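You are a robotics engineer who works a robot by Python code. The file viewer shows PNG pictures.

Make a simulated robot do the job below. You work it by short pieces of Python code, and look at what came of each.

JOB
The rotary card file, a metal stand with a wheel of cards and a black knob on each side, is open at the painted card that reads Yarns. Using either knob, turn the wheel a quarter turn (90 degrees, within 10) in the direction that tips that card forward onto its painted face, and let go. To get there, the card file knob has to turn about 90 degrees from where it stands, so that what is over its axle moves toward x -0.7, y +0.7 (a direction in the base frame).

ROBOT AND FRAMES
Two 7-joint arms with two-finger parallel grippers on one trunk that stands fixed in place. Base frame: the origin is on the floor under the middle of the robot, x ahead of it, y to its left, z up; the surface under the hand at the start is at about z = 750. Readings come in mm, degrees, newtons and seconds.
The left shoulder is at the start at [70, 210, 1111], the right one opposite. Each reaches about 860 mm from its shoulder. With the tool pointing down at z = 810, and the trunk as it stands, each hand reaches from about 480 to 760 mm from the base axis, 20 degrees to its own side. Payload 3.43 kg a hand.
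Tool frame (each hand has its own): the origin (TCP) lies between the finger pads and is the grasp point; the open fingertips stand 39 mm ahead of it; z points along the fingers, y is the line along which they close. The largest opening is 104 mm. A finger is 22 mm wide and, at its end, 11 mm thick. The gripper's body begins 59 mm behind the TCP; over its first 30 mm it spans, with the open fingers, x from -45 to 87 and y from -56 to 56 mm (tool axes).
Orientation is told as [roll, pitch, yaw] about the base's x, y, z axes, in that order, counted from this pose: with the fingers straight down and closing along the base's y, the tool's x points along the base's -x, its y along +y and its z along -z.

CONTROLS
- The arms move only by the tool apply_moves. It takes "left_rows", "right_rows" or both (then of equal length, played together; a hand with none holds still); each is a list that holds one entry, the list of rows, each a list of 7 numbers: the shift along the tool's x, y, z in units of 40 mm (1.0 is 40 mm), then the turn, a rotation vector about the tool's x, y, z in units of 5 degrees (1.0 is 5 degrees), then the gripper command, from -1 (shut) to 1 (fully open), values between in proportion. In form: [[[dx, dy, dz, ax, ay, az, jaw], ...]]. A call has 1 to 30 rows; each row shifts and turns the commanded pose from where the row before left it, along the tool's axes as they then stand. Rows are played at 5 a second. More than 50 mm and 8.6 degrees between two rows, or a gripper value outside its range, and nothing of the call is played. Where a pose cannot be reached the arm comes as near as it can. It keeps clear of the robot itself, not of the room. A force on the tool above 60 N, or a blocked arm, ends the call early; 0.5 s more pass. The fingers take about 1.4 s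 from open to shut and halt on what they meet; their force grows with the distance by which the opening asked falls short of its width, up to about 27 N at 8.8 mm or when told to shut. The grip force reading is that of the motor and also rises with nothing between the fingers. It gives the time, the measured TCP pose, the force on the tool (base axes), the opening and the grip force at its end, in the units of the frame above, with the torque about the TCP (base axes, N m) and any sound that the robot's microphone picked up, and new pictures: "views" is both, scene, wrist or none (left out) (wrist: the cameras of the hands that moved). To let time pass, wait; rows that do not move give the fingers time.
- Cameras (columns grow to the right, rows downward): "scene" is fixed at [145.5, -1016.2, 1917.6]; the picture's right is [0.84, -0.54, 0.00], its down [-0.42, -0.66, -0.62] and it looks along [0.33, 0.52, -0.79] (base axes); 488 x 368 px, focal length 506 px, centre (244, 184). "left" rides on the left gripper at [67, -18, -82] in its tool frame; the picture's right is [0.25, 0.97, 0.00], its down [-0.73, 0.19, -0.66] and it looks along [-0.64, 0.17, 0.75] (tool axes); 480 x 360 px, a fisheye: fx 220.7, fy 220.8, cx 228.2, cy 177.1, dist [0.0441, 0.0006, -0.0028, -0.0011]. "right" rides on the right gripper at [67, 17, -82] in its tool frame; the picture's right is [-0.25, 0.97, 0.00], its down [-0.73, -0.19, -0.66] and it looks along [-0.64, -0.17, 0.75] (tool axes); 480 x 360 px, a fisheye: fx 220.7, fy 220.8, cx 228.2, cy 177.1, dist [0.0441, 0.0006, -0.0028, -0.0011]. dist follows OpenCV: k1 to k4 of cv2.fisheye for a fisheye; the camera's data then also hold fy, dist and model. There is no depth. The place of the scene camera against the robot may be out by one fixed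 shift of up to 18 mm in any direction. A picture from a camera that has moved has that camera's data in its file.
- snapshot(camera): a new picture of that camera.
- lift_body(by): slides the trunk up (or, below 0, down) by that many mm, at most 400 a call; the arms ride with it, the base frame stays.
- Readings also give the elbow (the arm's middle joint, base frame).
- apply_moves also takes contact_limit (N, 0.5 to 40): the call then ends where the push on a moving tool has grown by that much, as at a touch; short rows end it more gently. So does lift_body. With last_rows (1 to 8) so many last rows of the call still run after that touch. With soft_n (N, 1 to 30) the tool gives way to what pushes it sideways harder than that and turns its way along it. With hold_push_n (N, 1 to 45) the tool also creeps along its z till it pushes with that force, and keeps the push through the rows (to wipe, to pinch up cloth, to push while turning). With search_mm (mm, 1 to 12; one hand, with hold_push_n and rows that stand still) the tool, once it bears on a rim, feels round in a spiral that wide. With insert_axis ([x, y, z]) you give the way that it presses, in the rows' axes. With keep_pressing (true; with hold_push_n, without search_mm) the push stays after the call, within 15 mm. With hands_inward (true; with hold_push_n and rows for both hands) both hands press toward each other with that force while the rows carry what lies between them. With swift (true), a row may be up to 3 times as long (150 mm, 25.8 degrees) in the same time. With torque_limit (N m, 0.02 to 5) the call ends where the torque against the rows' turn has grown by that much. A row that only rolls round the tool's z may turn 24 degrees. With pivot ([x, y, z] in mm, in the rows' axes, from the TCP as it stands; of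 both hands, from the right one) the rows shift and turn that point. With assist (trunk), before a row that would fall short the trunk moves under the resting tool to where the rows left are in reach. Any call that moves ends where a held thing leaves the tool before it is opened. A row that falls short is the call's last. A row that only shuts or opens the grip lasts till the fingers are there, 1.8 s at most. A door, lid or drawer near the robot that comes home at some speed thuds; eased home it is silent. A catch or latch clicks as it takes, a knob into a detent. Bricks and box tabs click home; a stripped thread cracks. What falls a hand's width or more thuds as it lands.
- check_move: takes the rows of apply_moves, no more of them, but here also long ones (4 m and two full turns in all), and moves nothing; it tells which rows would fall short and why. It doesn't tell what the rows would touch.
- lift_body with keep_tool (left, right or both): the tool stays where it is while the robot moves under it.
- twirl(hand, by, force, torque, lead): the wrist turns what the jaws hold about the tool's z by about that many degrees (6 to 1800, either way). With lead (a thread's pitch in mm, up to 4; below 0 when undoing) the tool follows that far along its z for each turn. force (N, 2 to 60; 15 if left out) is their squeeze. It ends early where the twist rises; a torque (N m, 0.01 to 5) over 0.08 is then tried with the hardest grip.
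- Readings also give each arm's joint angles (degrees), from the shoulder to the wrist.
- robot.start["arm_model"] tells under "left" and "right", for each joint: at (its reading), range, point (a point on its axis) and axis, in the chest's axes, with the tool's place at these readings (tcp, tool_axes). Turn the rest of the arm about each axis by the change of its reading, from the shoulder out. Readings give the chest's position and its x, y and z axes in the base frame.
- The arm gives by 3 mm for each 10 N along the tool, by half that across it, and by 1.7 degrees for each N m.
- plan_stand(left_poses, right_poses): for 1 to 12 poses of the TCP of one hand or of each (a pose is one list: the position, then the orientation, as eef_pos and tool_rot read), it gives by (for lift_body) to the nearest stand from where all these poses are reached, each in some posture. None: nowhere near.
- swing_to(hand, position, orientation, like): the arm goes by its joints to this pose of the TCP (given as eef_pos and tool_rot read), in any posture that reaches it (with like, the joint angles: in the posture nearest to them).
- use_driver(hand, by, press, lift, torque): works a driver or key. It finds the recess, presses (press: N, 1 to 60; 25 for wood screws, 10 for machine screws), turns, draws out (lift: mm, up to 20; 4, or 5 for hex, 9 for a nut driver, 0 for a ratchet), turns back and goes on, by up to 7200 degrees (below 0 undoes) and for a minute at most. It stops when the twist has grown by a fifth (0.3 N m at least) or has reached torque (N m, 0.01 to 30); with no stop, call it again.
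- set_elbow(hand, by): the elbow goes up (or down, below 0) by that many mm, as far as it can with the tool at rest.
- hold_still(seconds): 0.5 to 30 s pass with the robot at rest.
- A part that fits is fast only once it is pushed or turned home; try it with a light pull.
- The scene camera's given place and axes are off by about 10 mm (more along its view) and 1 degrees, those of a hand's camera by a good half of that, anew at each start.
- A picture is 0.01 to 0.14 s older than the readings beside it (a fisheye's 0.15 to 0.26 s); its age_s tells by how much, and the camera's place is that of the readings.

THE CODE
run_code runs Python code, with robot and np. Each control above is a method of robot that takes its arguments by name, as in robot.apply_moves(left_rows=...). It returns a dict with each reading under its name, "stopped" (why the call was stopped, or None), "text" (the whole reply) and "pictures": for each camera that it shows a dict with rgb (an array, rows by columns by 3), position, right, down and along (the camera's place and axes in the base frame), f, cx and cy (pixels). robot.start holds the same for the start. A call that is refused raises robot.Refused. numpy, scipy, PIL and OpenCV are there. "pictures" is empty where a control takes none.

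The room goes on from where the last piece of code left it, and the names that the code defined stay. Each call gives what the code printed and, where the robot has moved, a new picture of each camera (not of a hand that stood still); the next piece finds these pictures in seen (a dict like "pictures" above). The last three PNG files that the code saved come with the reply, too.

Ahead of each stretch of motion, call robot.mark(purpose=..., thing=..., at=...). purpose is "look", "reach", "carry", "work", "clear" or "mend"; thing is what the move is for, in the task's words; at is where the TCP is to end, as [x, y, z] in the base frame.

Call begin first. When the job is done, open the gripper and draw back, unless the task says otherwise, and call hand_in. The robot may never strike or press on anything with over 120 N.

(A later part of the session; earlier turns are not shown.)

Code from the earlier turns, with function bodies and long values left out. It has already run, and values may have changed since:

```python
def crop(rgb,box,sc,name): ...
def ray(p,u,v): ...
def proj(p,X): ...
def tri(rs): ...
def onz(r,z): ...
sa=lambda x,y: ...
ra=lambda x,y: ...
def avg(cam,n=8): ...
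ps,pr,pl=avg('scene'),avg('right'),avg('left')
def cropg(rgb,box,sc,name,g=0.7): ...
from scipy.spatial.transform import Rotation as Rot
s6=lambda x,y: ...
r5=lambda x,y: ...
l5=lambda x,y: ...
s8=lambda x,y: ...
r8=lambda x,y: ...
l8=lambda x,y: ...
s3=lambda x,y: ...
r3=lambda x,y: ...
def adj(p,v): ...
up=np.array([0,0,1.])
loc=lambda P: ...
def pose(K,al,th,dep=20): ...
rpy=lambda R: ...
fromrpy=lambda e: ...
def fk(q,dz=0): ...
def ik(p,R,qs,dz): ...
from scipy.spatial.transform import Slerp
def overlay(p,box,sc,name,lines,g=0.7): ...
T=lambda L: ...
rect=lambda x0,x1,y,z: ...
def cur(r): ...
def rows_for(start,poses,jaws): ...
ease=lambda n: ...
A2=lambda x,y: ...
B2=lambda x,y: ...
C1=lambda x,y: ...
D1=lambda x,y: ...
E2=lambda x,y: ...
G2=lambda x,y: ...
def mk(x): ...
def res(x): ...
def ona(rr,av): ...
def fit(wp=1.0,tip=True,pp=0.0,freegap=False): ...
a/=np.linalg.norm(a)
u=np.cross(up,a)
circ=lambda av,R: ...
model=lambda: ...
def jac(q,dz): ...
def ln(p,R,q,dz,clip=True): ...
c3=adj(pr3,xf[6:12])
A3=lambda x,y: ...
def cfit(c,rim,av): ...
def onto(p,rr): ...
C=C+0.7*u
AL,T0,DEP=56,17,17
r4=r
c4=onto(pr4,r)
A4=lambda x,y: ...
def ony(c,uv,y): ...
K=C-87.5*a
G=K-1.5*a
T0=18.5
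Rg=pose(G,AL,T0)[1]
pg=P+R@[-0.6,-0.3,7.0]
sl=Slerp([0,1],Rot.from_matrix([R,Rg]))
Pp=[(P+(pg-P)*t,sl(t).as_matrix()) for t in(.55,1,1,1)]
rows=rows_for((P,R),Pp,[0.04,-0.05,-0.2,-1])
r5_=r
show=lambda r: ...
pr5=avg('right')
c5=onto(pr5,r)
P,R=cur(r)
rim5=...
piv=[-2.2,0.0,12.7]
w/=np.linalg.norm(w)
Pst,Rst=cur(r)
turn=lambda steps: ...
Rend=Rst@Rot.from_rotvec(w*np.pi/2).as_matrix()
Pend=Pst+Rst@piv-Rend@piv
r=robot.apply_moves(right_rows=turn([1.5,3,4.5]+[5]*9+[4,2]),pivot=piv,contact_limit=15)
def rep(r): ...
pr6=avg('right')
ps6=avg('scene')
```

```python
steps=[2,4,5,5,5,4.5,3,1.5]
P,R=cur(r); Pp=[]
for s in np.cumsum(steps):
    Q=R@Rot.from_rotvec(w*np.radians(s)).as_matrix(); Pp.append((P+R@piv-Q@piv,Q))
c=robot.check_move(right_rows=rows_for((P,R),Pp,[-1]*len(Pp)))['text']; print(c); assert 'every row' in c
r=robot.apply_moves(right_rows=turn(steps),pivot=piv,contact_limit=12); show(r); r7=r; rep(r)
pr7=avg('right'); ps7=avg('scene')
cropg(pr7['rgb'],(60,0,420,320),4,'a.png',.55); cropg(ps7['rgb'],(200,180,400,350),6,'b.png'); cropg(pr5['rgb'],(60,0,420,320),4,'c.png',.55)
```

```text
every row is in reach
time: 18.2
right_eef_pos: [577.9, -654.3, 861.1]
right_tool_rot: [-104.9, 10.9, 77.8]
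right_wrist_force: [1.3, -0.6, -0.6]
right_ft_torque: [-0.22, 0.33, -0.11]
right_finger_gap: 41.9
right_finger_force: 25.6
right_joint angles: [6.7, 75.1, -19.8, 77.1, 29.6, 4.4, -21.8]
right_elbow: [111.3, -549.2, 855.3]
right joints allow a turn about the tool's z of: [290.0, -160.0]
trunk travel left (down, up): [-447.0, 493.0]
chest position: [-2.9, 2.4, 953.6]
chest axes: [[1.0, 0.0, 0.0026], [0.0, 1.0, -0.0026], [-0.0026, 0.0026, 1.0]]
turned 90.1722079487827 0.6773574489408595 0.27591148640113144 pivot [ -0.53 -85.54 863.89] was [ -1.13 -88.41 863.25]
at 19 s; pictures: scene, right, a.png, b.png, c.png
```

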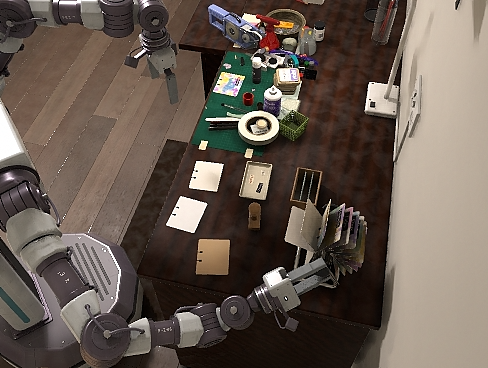

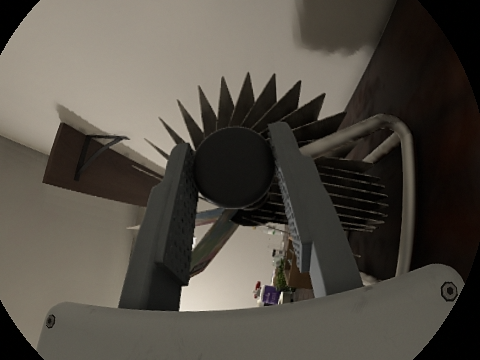

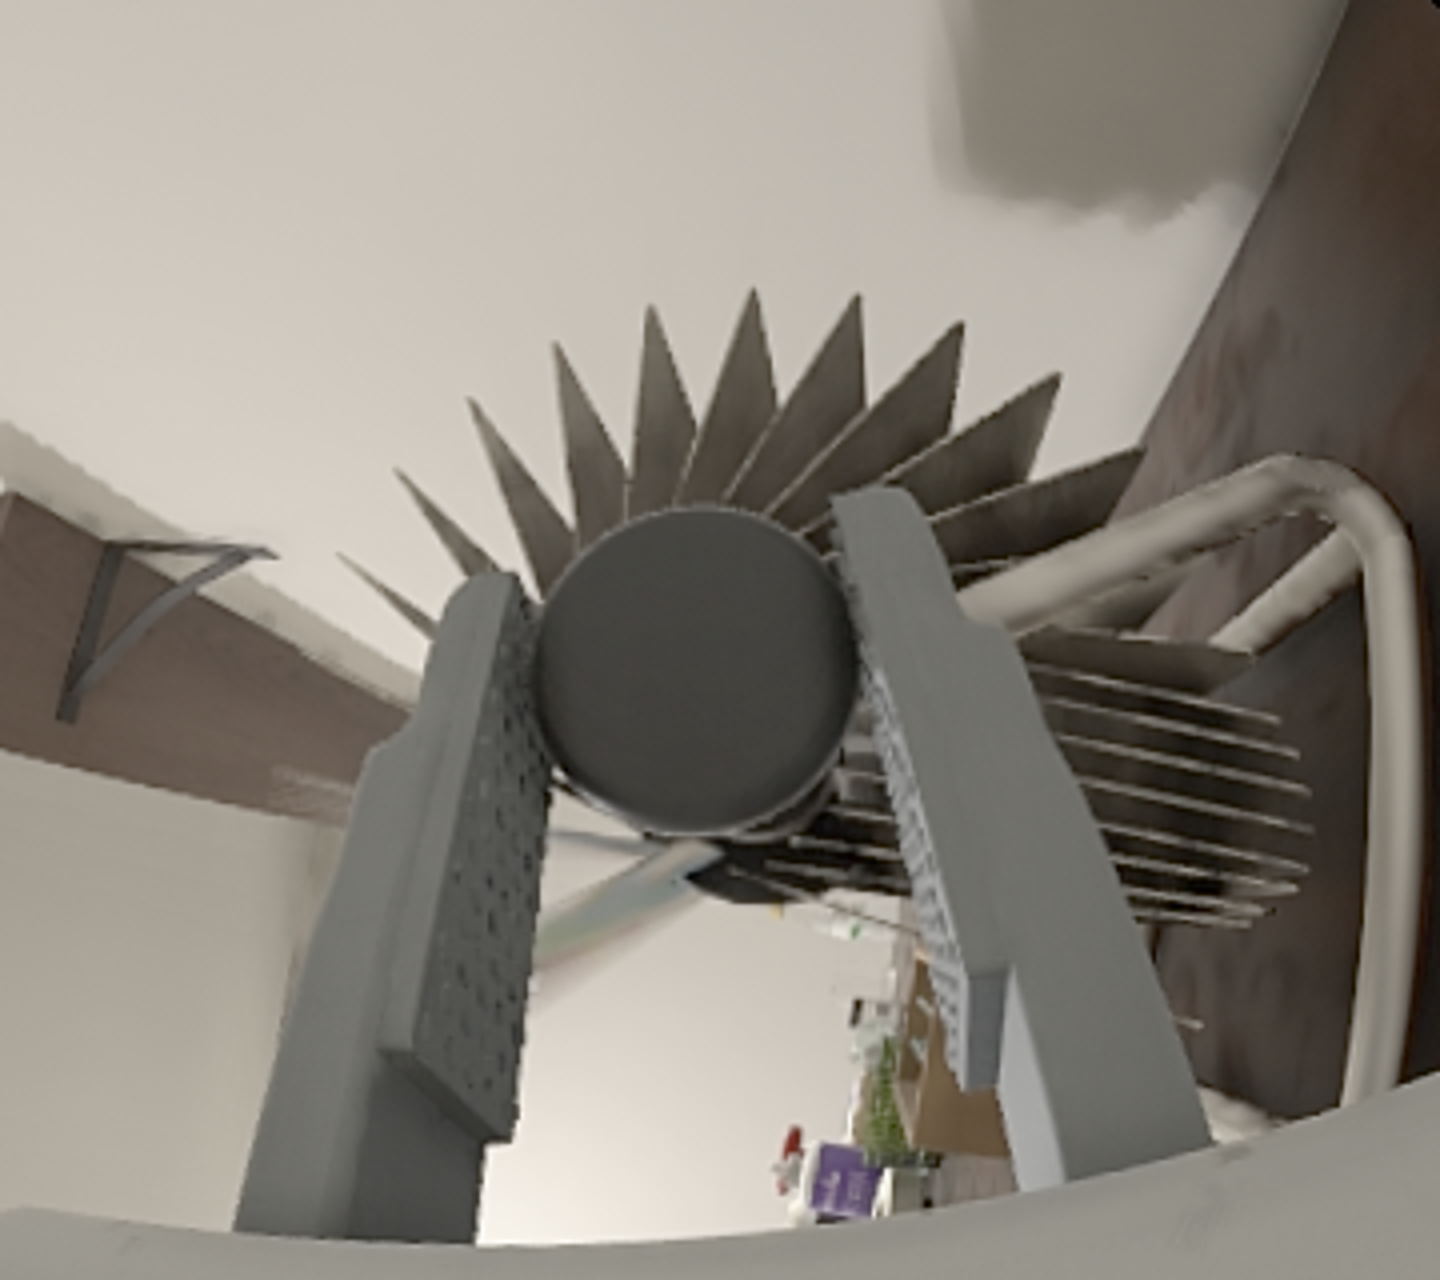

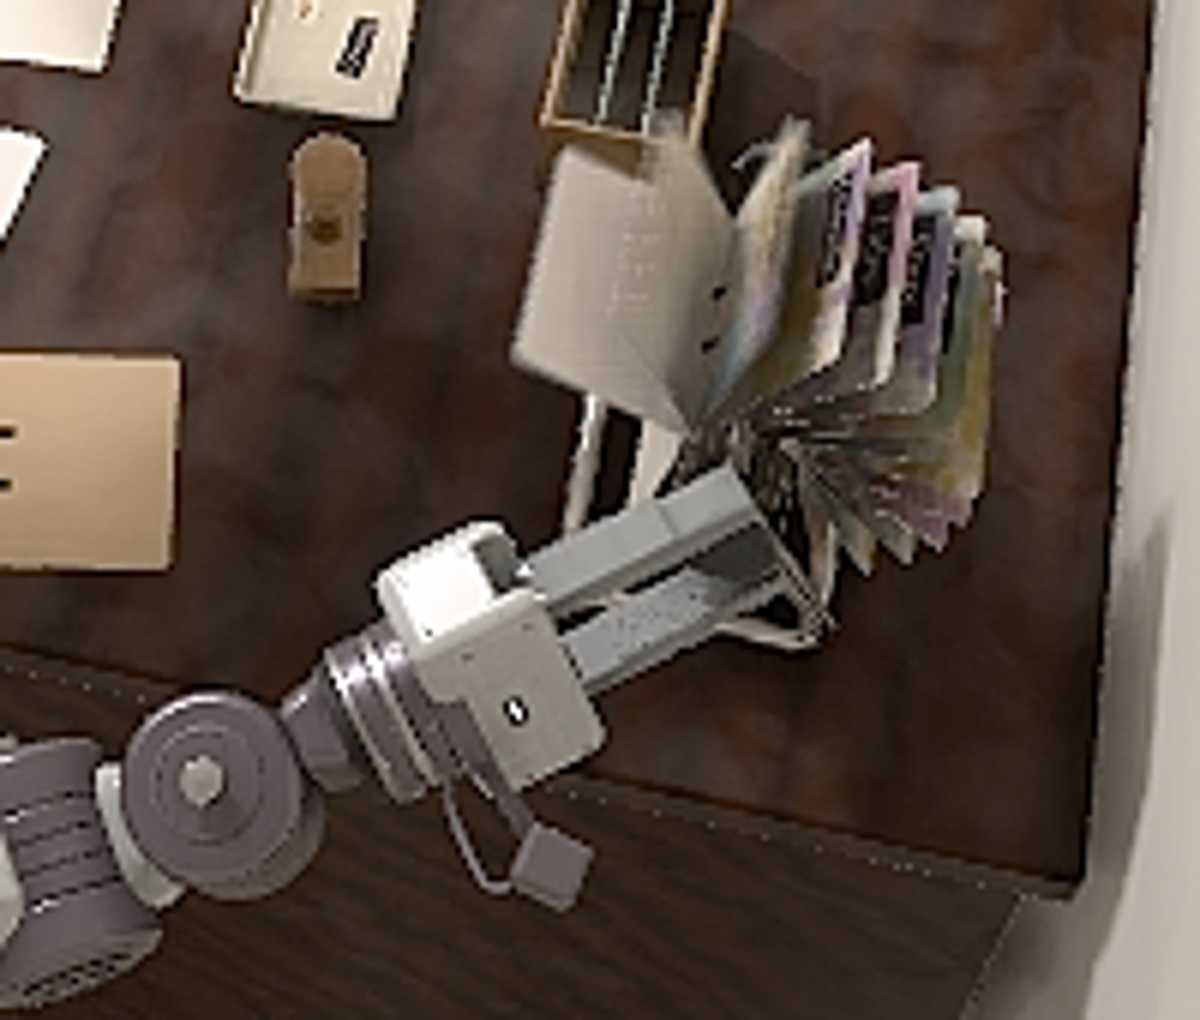

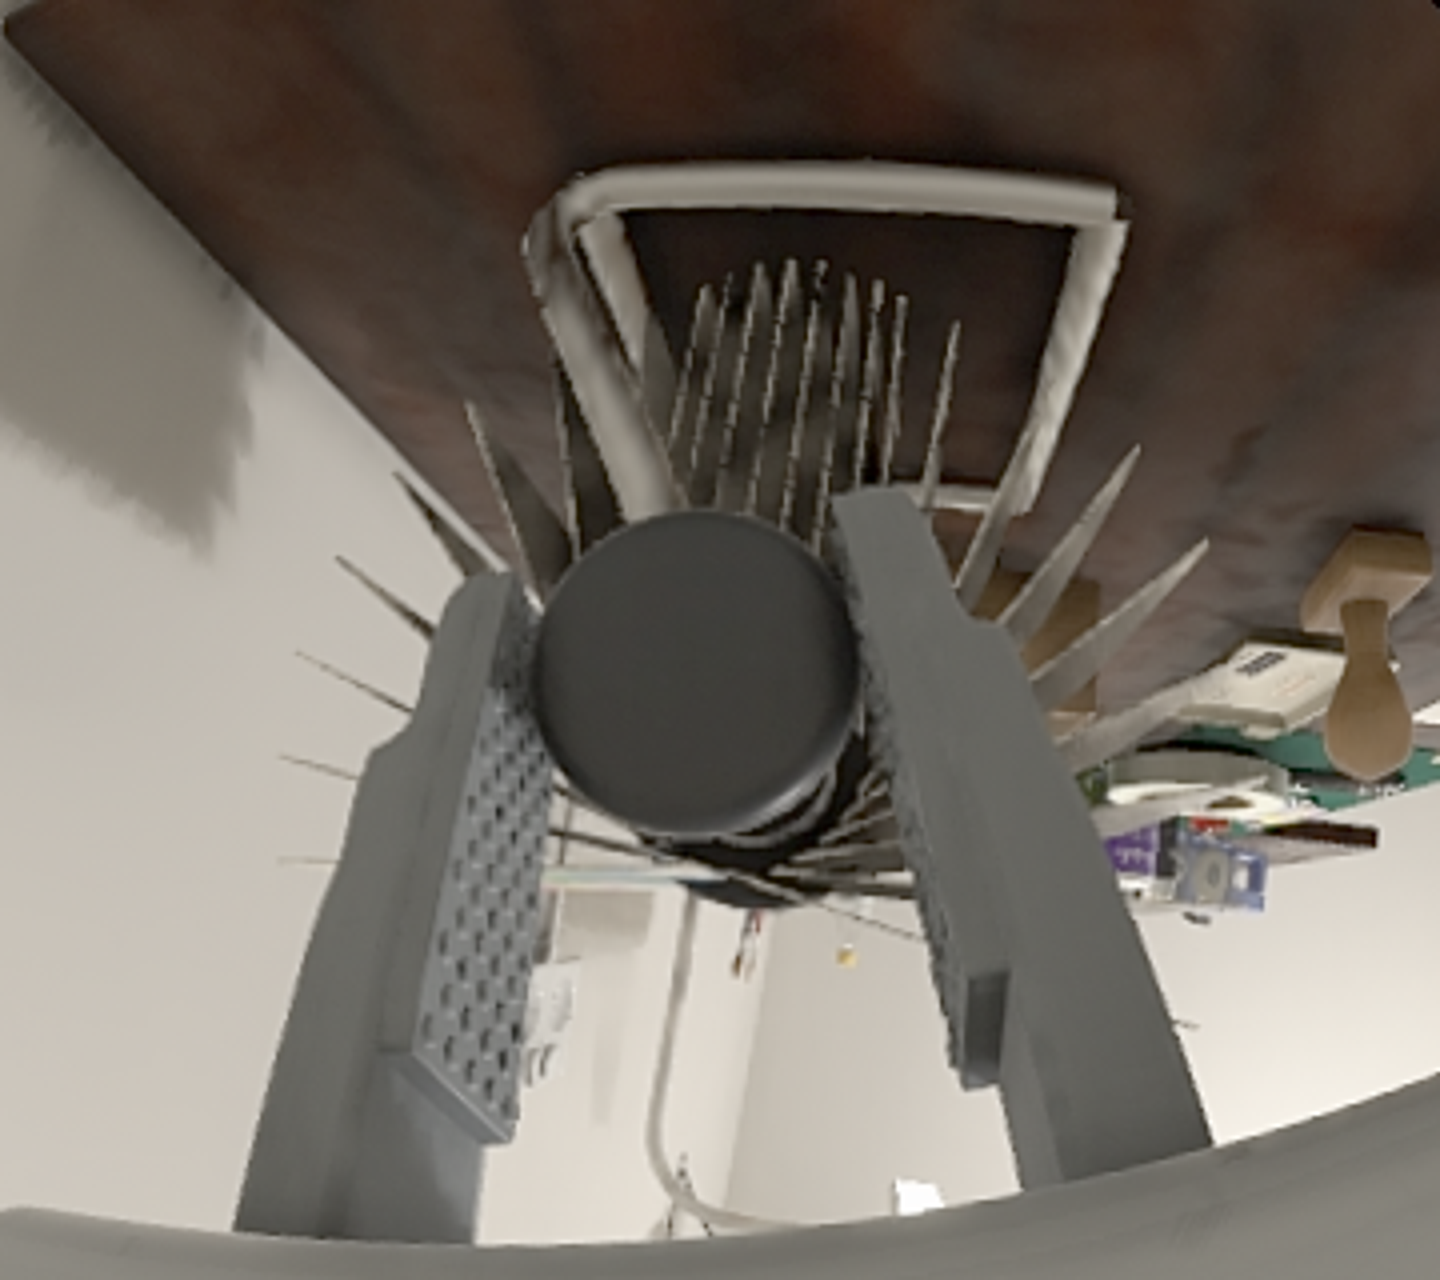

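```python
pr8=avg('right',2); cropg(pr8['rgb'],(60,0,420,320),3,'c.png',.55)
P,R=cur(r)
ts=ease(10)
Pp=[(P,R)]+[(P-75*a*(1-(1-t)**1.6)+50*u*t**1.5+70*up*t**2.2,R) for t in ts]
rows=rows_for((P,R),Pp,[0.15]+[0.15+0.85*t for t in ts]); rows[0][0][:6]=[0.]*6
c=robot.check_move(right_rows=rows)['text']; print(c); assert 'every row' in c
robot.mark(purpose="clear",thing="card file knob",at=[float(x) for x in Pp[-1][0]])
r=robot.apply_moves(right_rows=[rows[0][:1]]); print(r['right_finger_gap'],r['right_wrist_force'],r['stopped'])
assert r['right_finger_gap']>52
pr9=avg('right',2); cropg(pr9['rgb'],(60,0,420,320),4,'c.png',.55)
r=robot.apply_moves(right_rows=[rows[0][1:]]); show(r)
pr10=avg('right',4); ps10=avg('scene',4)
cropg(pr10['rgb'],(60,0,420,320),4,'a.png',.55); cropg(ps10['rgb'],(200,180,400,350),6,'b.png')
```

```text
every row is in reach
60.0 [0.1, 0.3, 0.1] None
time: 24.4
right_eef_pos: [488.2, -673.8, 930.9]
right_tool_rot: [-105.6, 10.4, 78.1]
right_wrist_force: [0.4, 0.4, 0.6]
right_ft_torque: [0.0, -0.02, -0.04]
right_finger_gap: 103.3
right_finger_force: 0.1
right_joint angles: [-16.7, 107.9, -44.9, 83.6, 71.3, -15.9, 9.2]
right_elbow: [116.8, -553.1, 1030.8]
right joints allow a turn about the tool's z of: [170.0, -180.0]
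trunk travel left (down, up): [-447.0, 493.0]
chest position: [-3.6, 2.8, 953.3]
chest axes: [[1.0, 0.0, 0.0033], [0.0001, 1.0, -0.0031], [-0.0033, 0.0031, 1.0]]
at 24 s; pictures: scene, right, c.png, a.png, b.png
```

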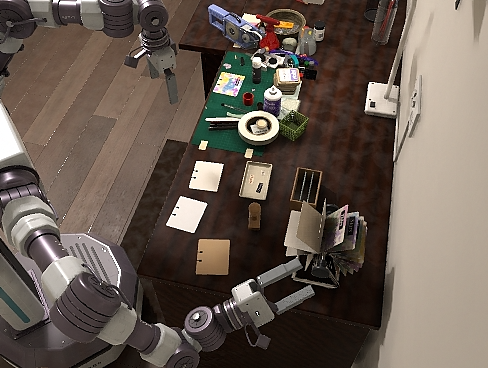

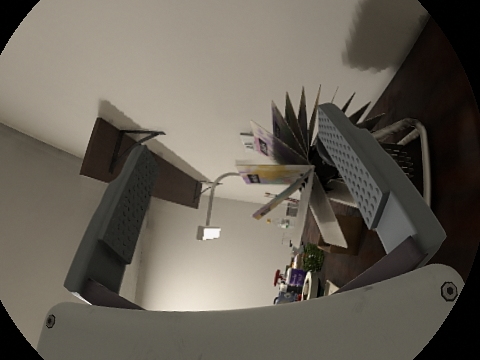

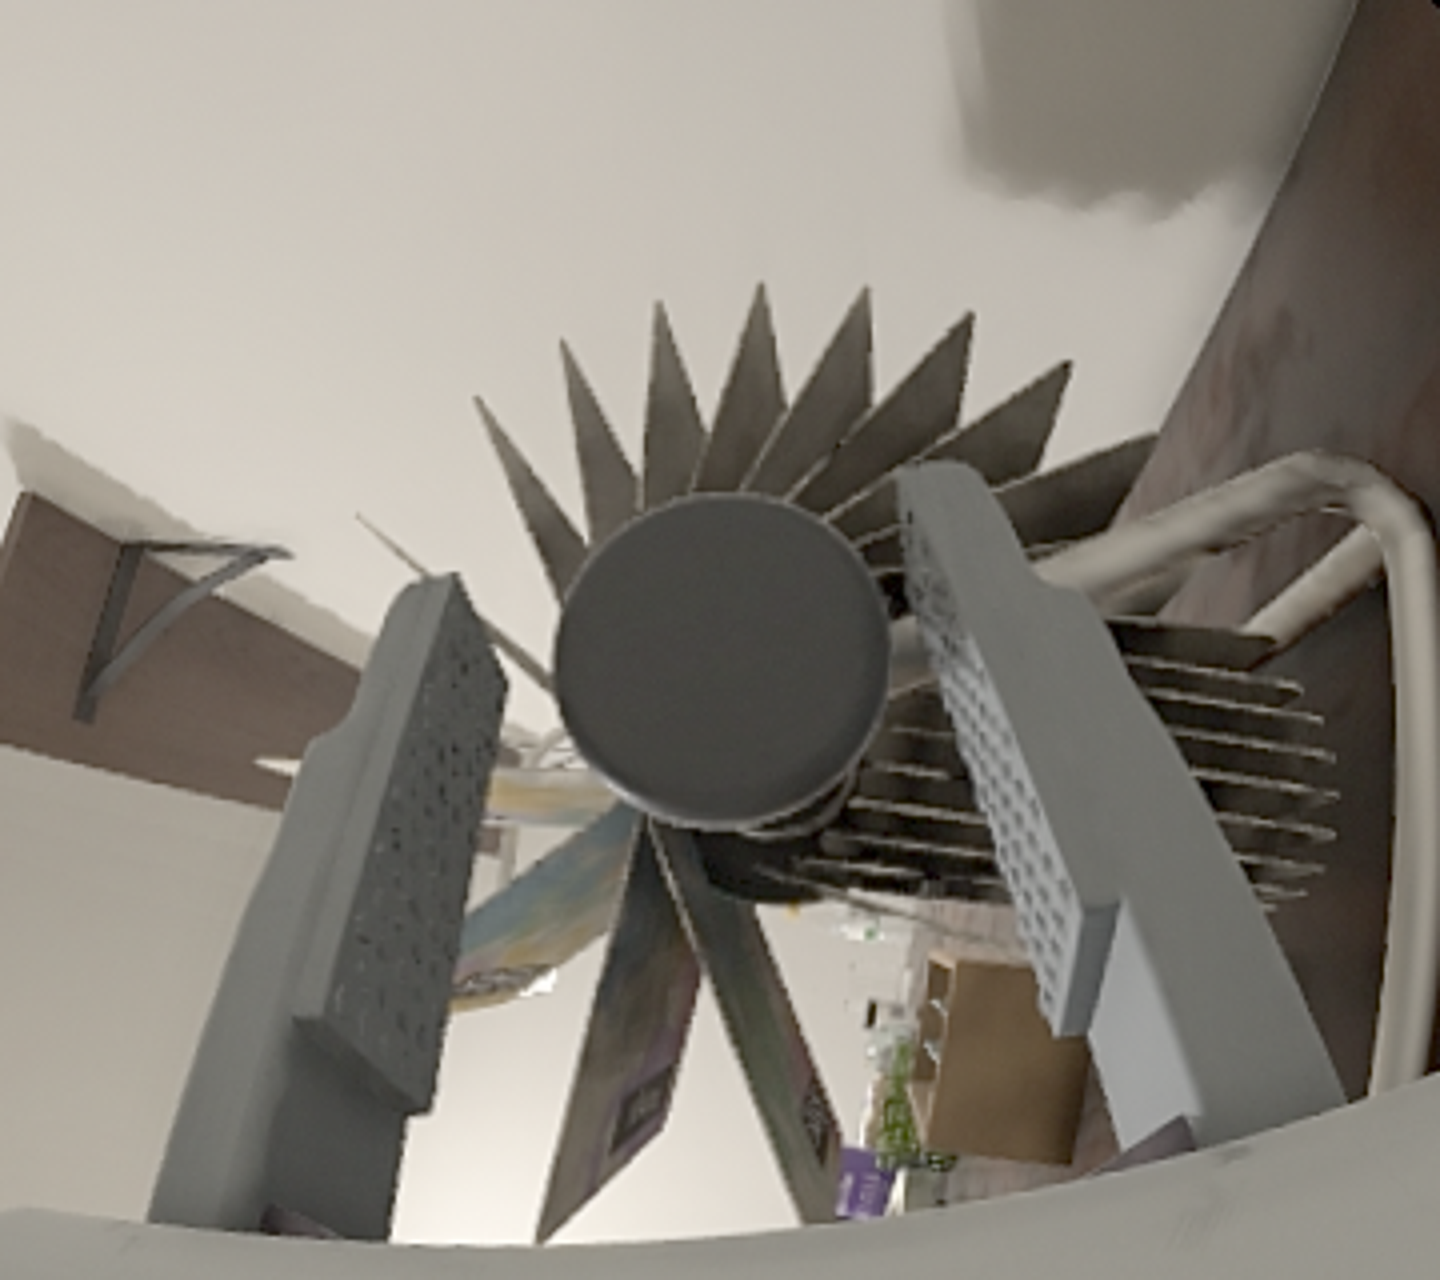

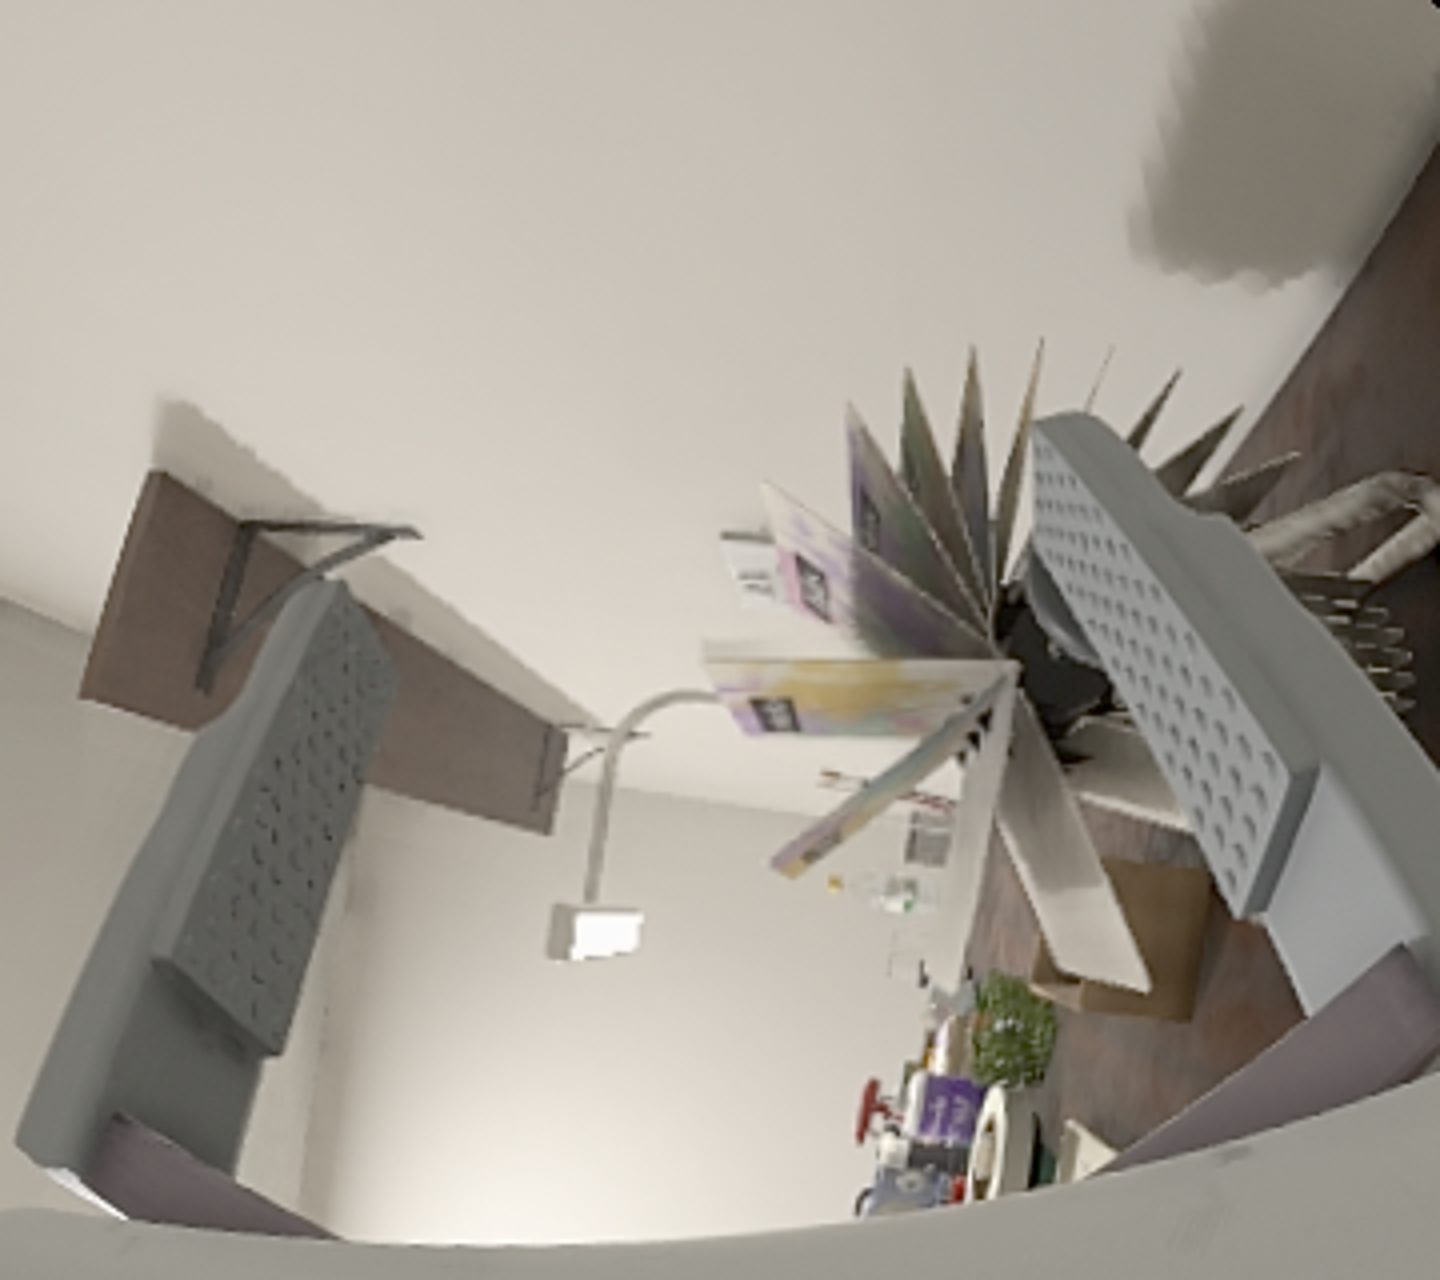

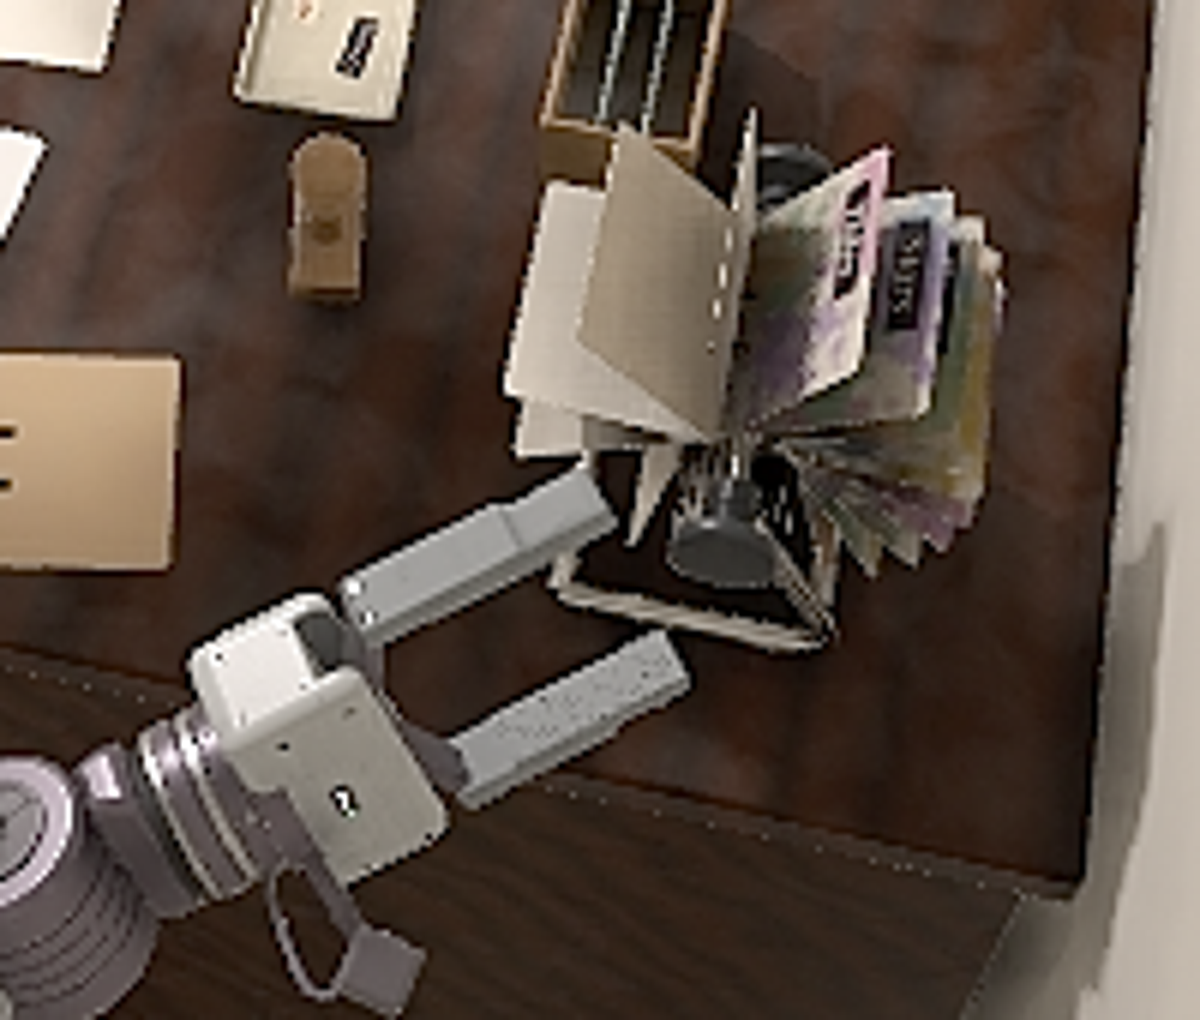

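```python
ps11=avg('scene',4)
A=np.hstack([p['rgb'][190:295,275:375] for p in(ps,ps7,ps11)]); cropg(A,(0,0,300,105),5,'a.png')
```

```text
at 24 s; pictures: a.png
```

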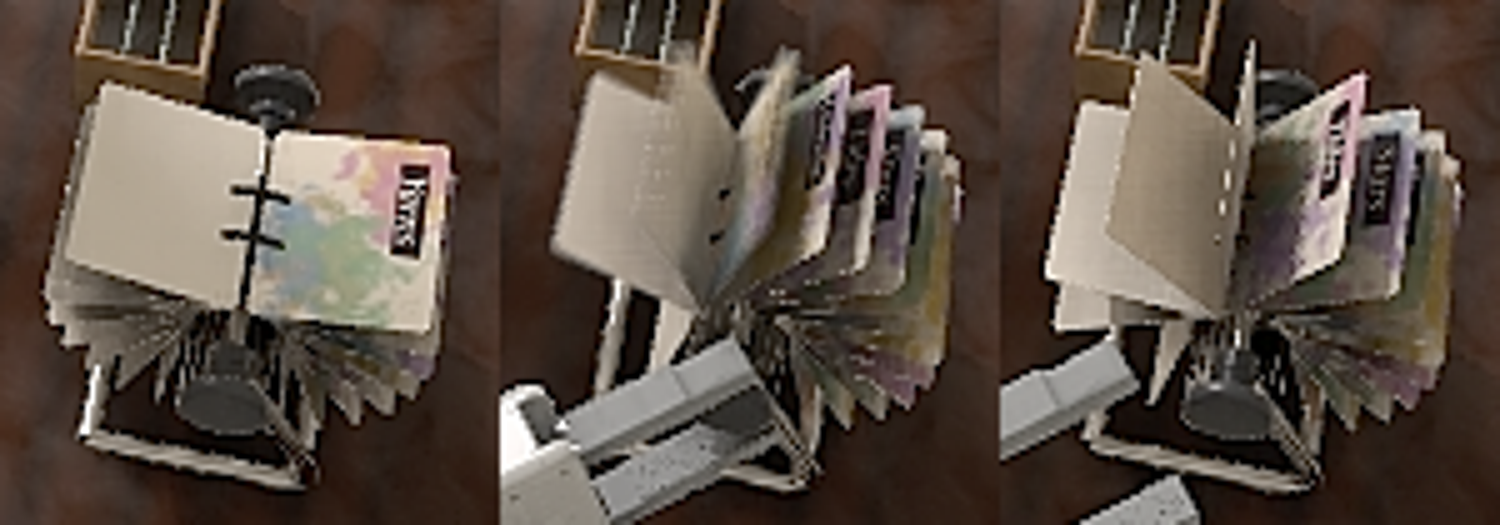

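Request:
hand_in()

```text
Handed in.
```

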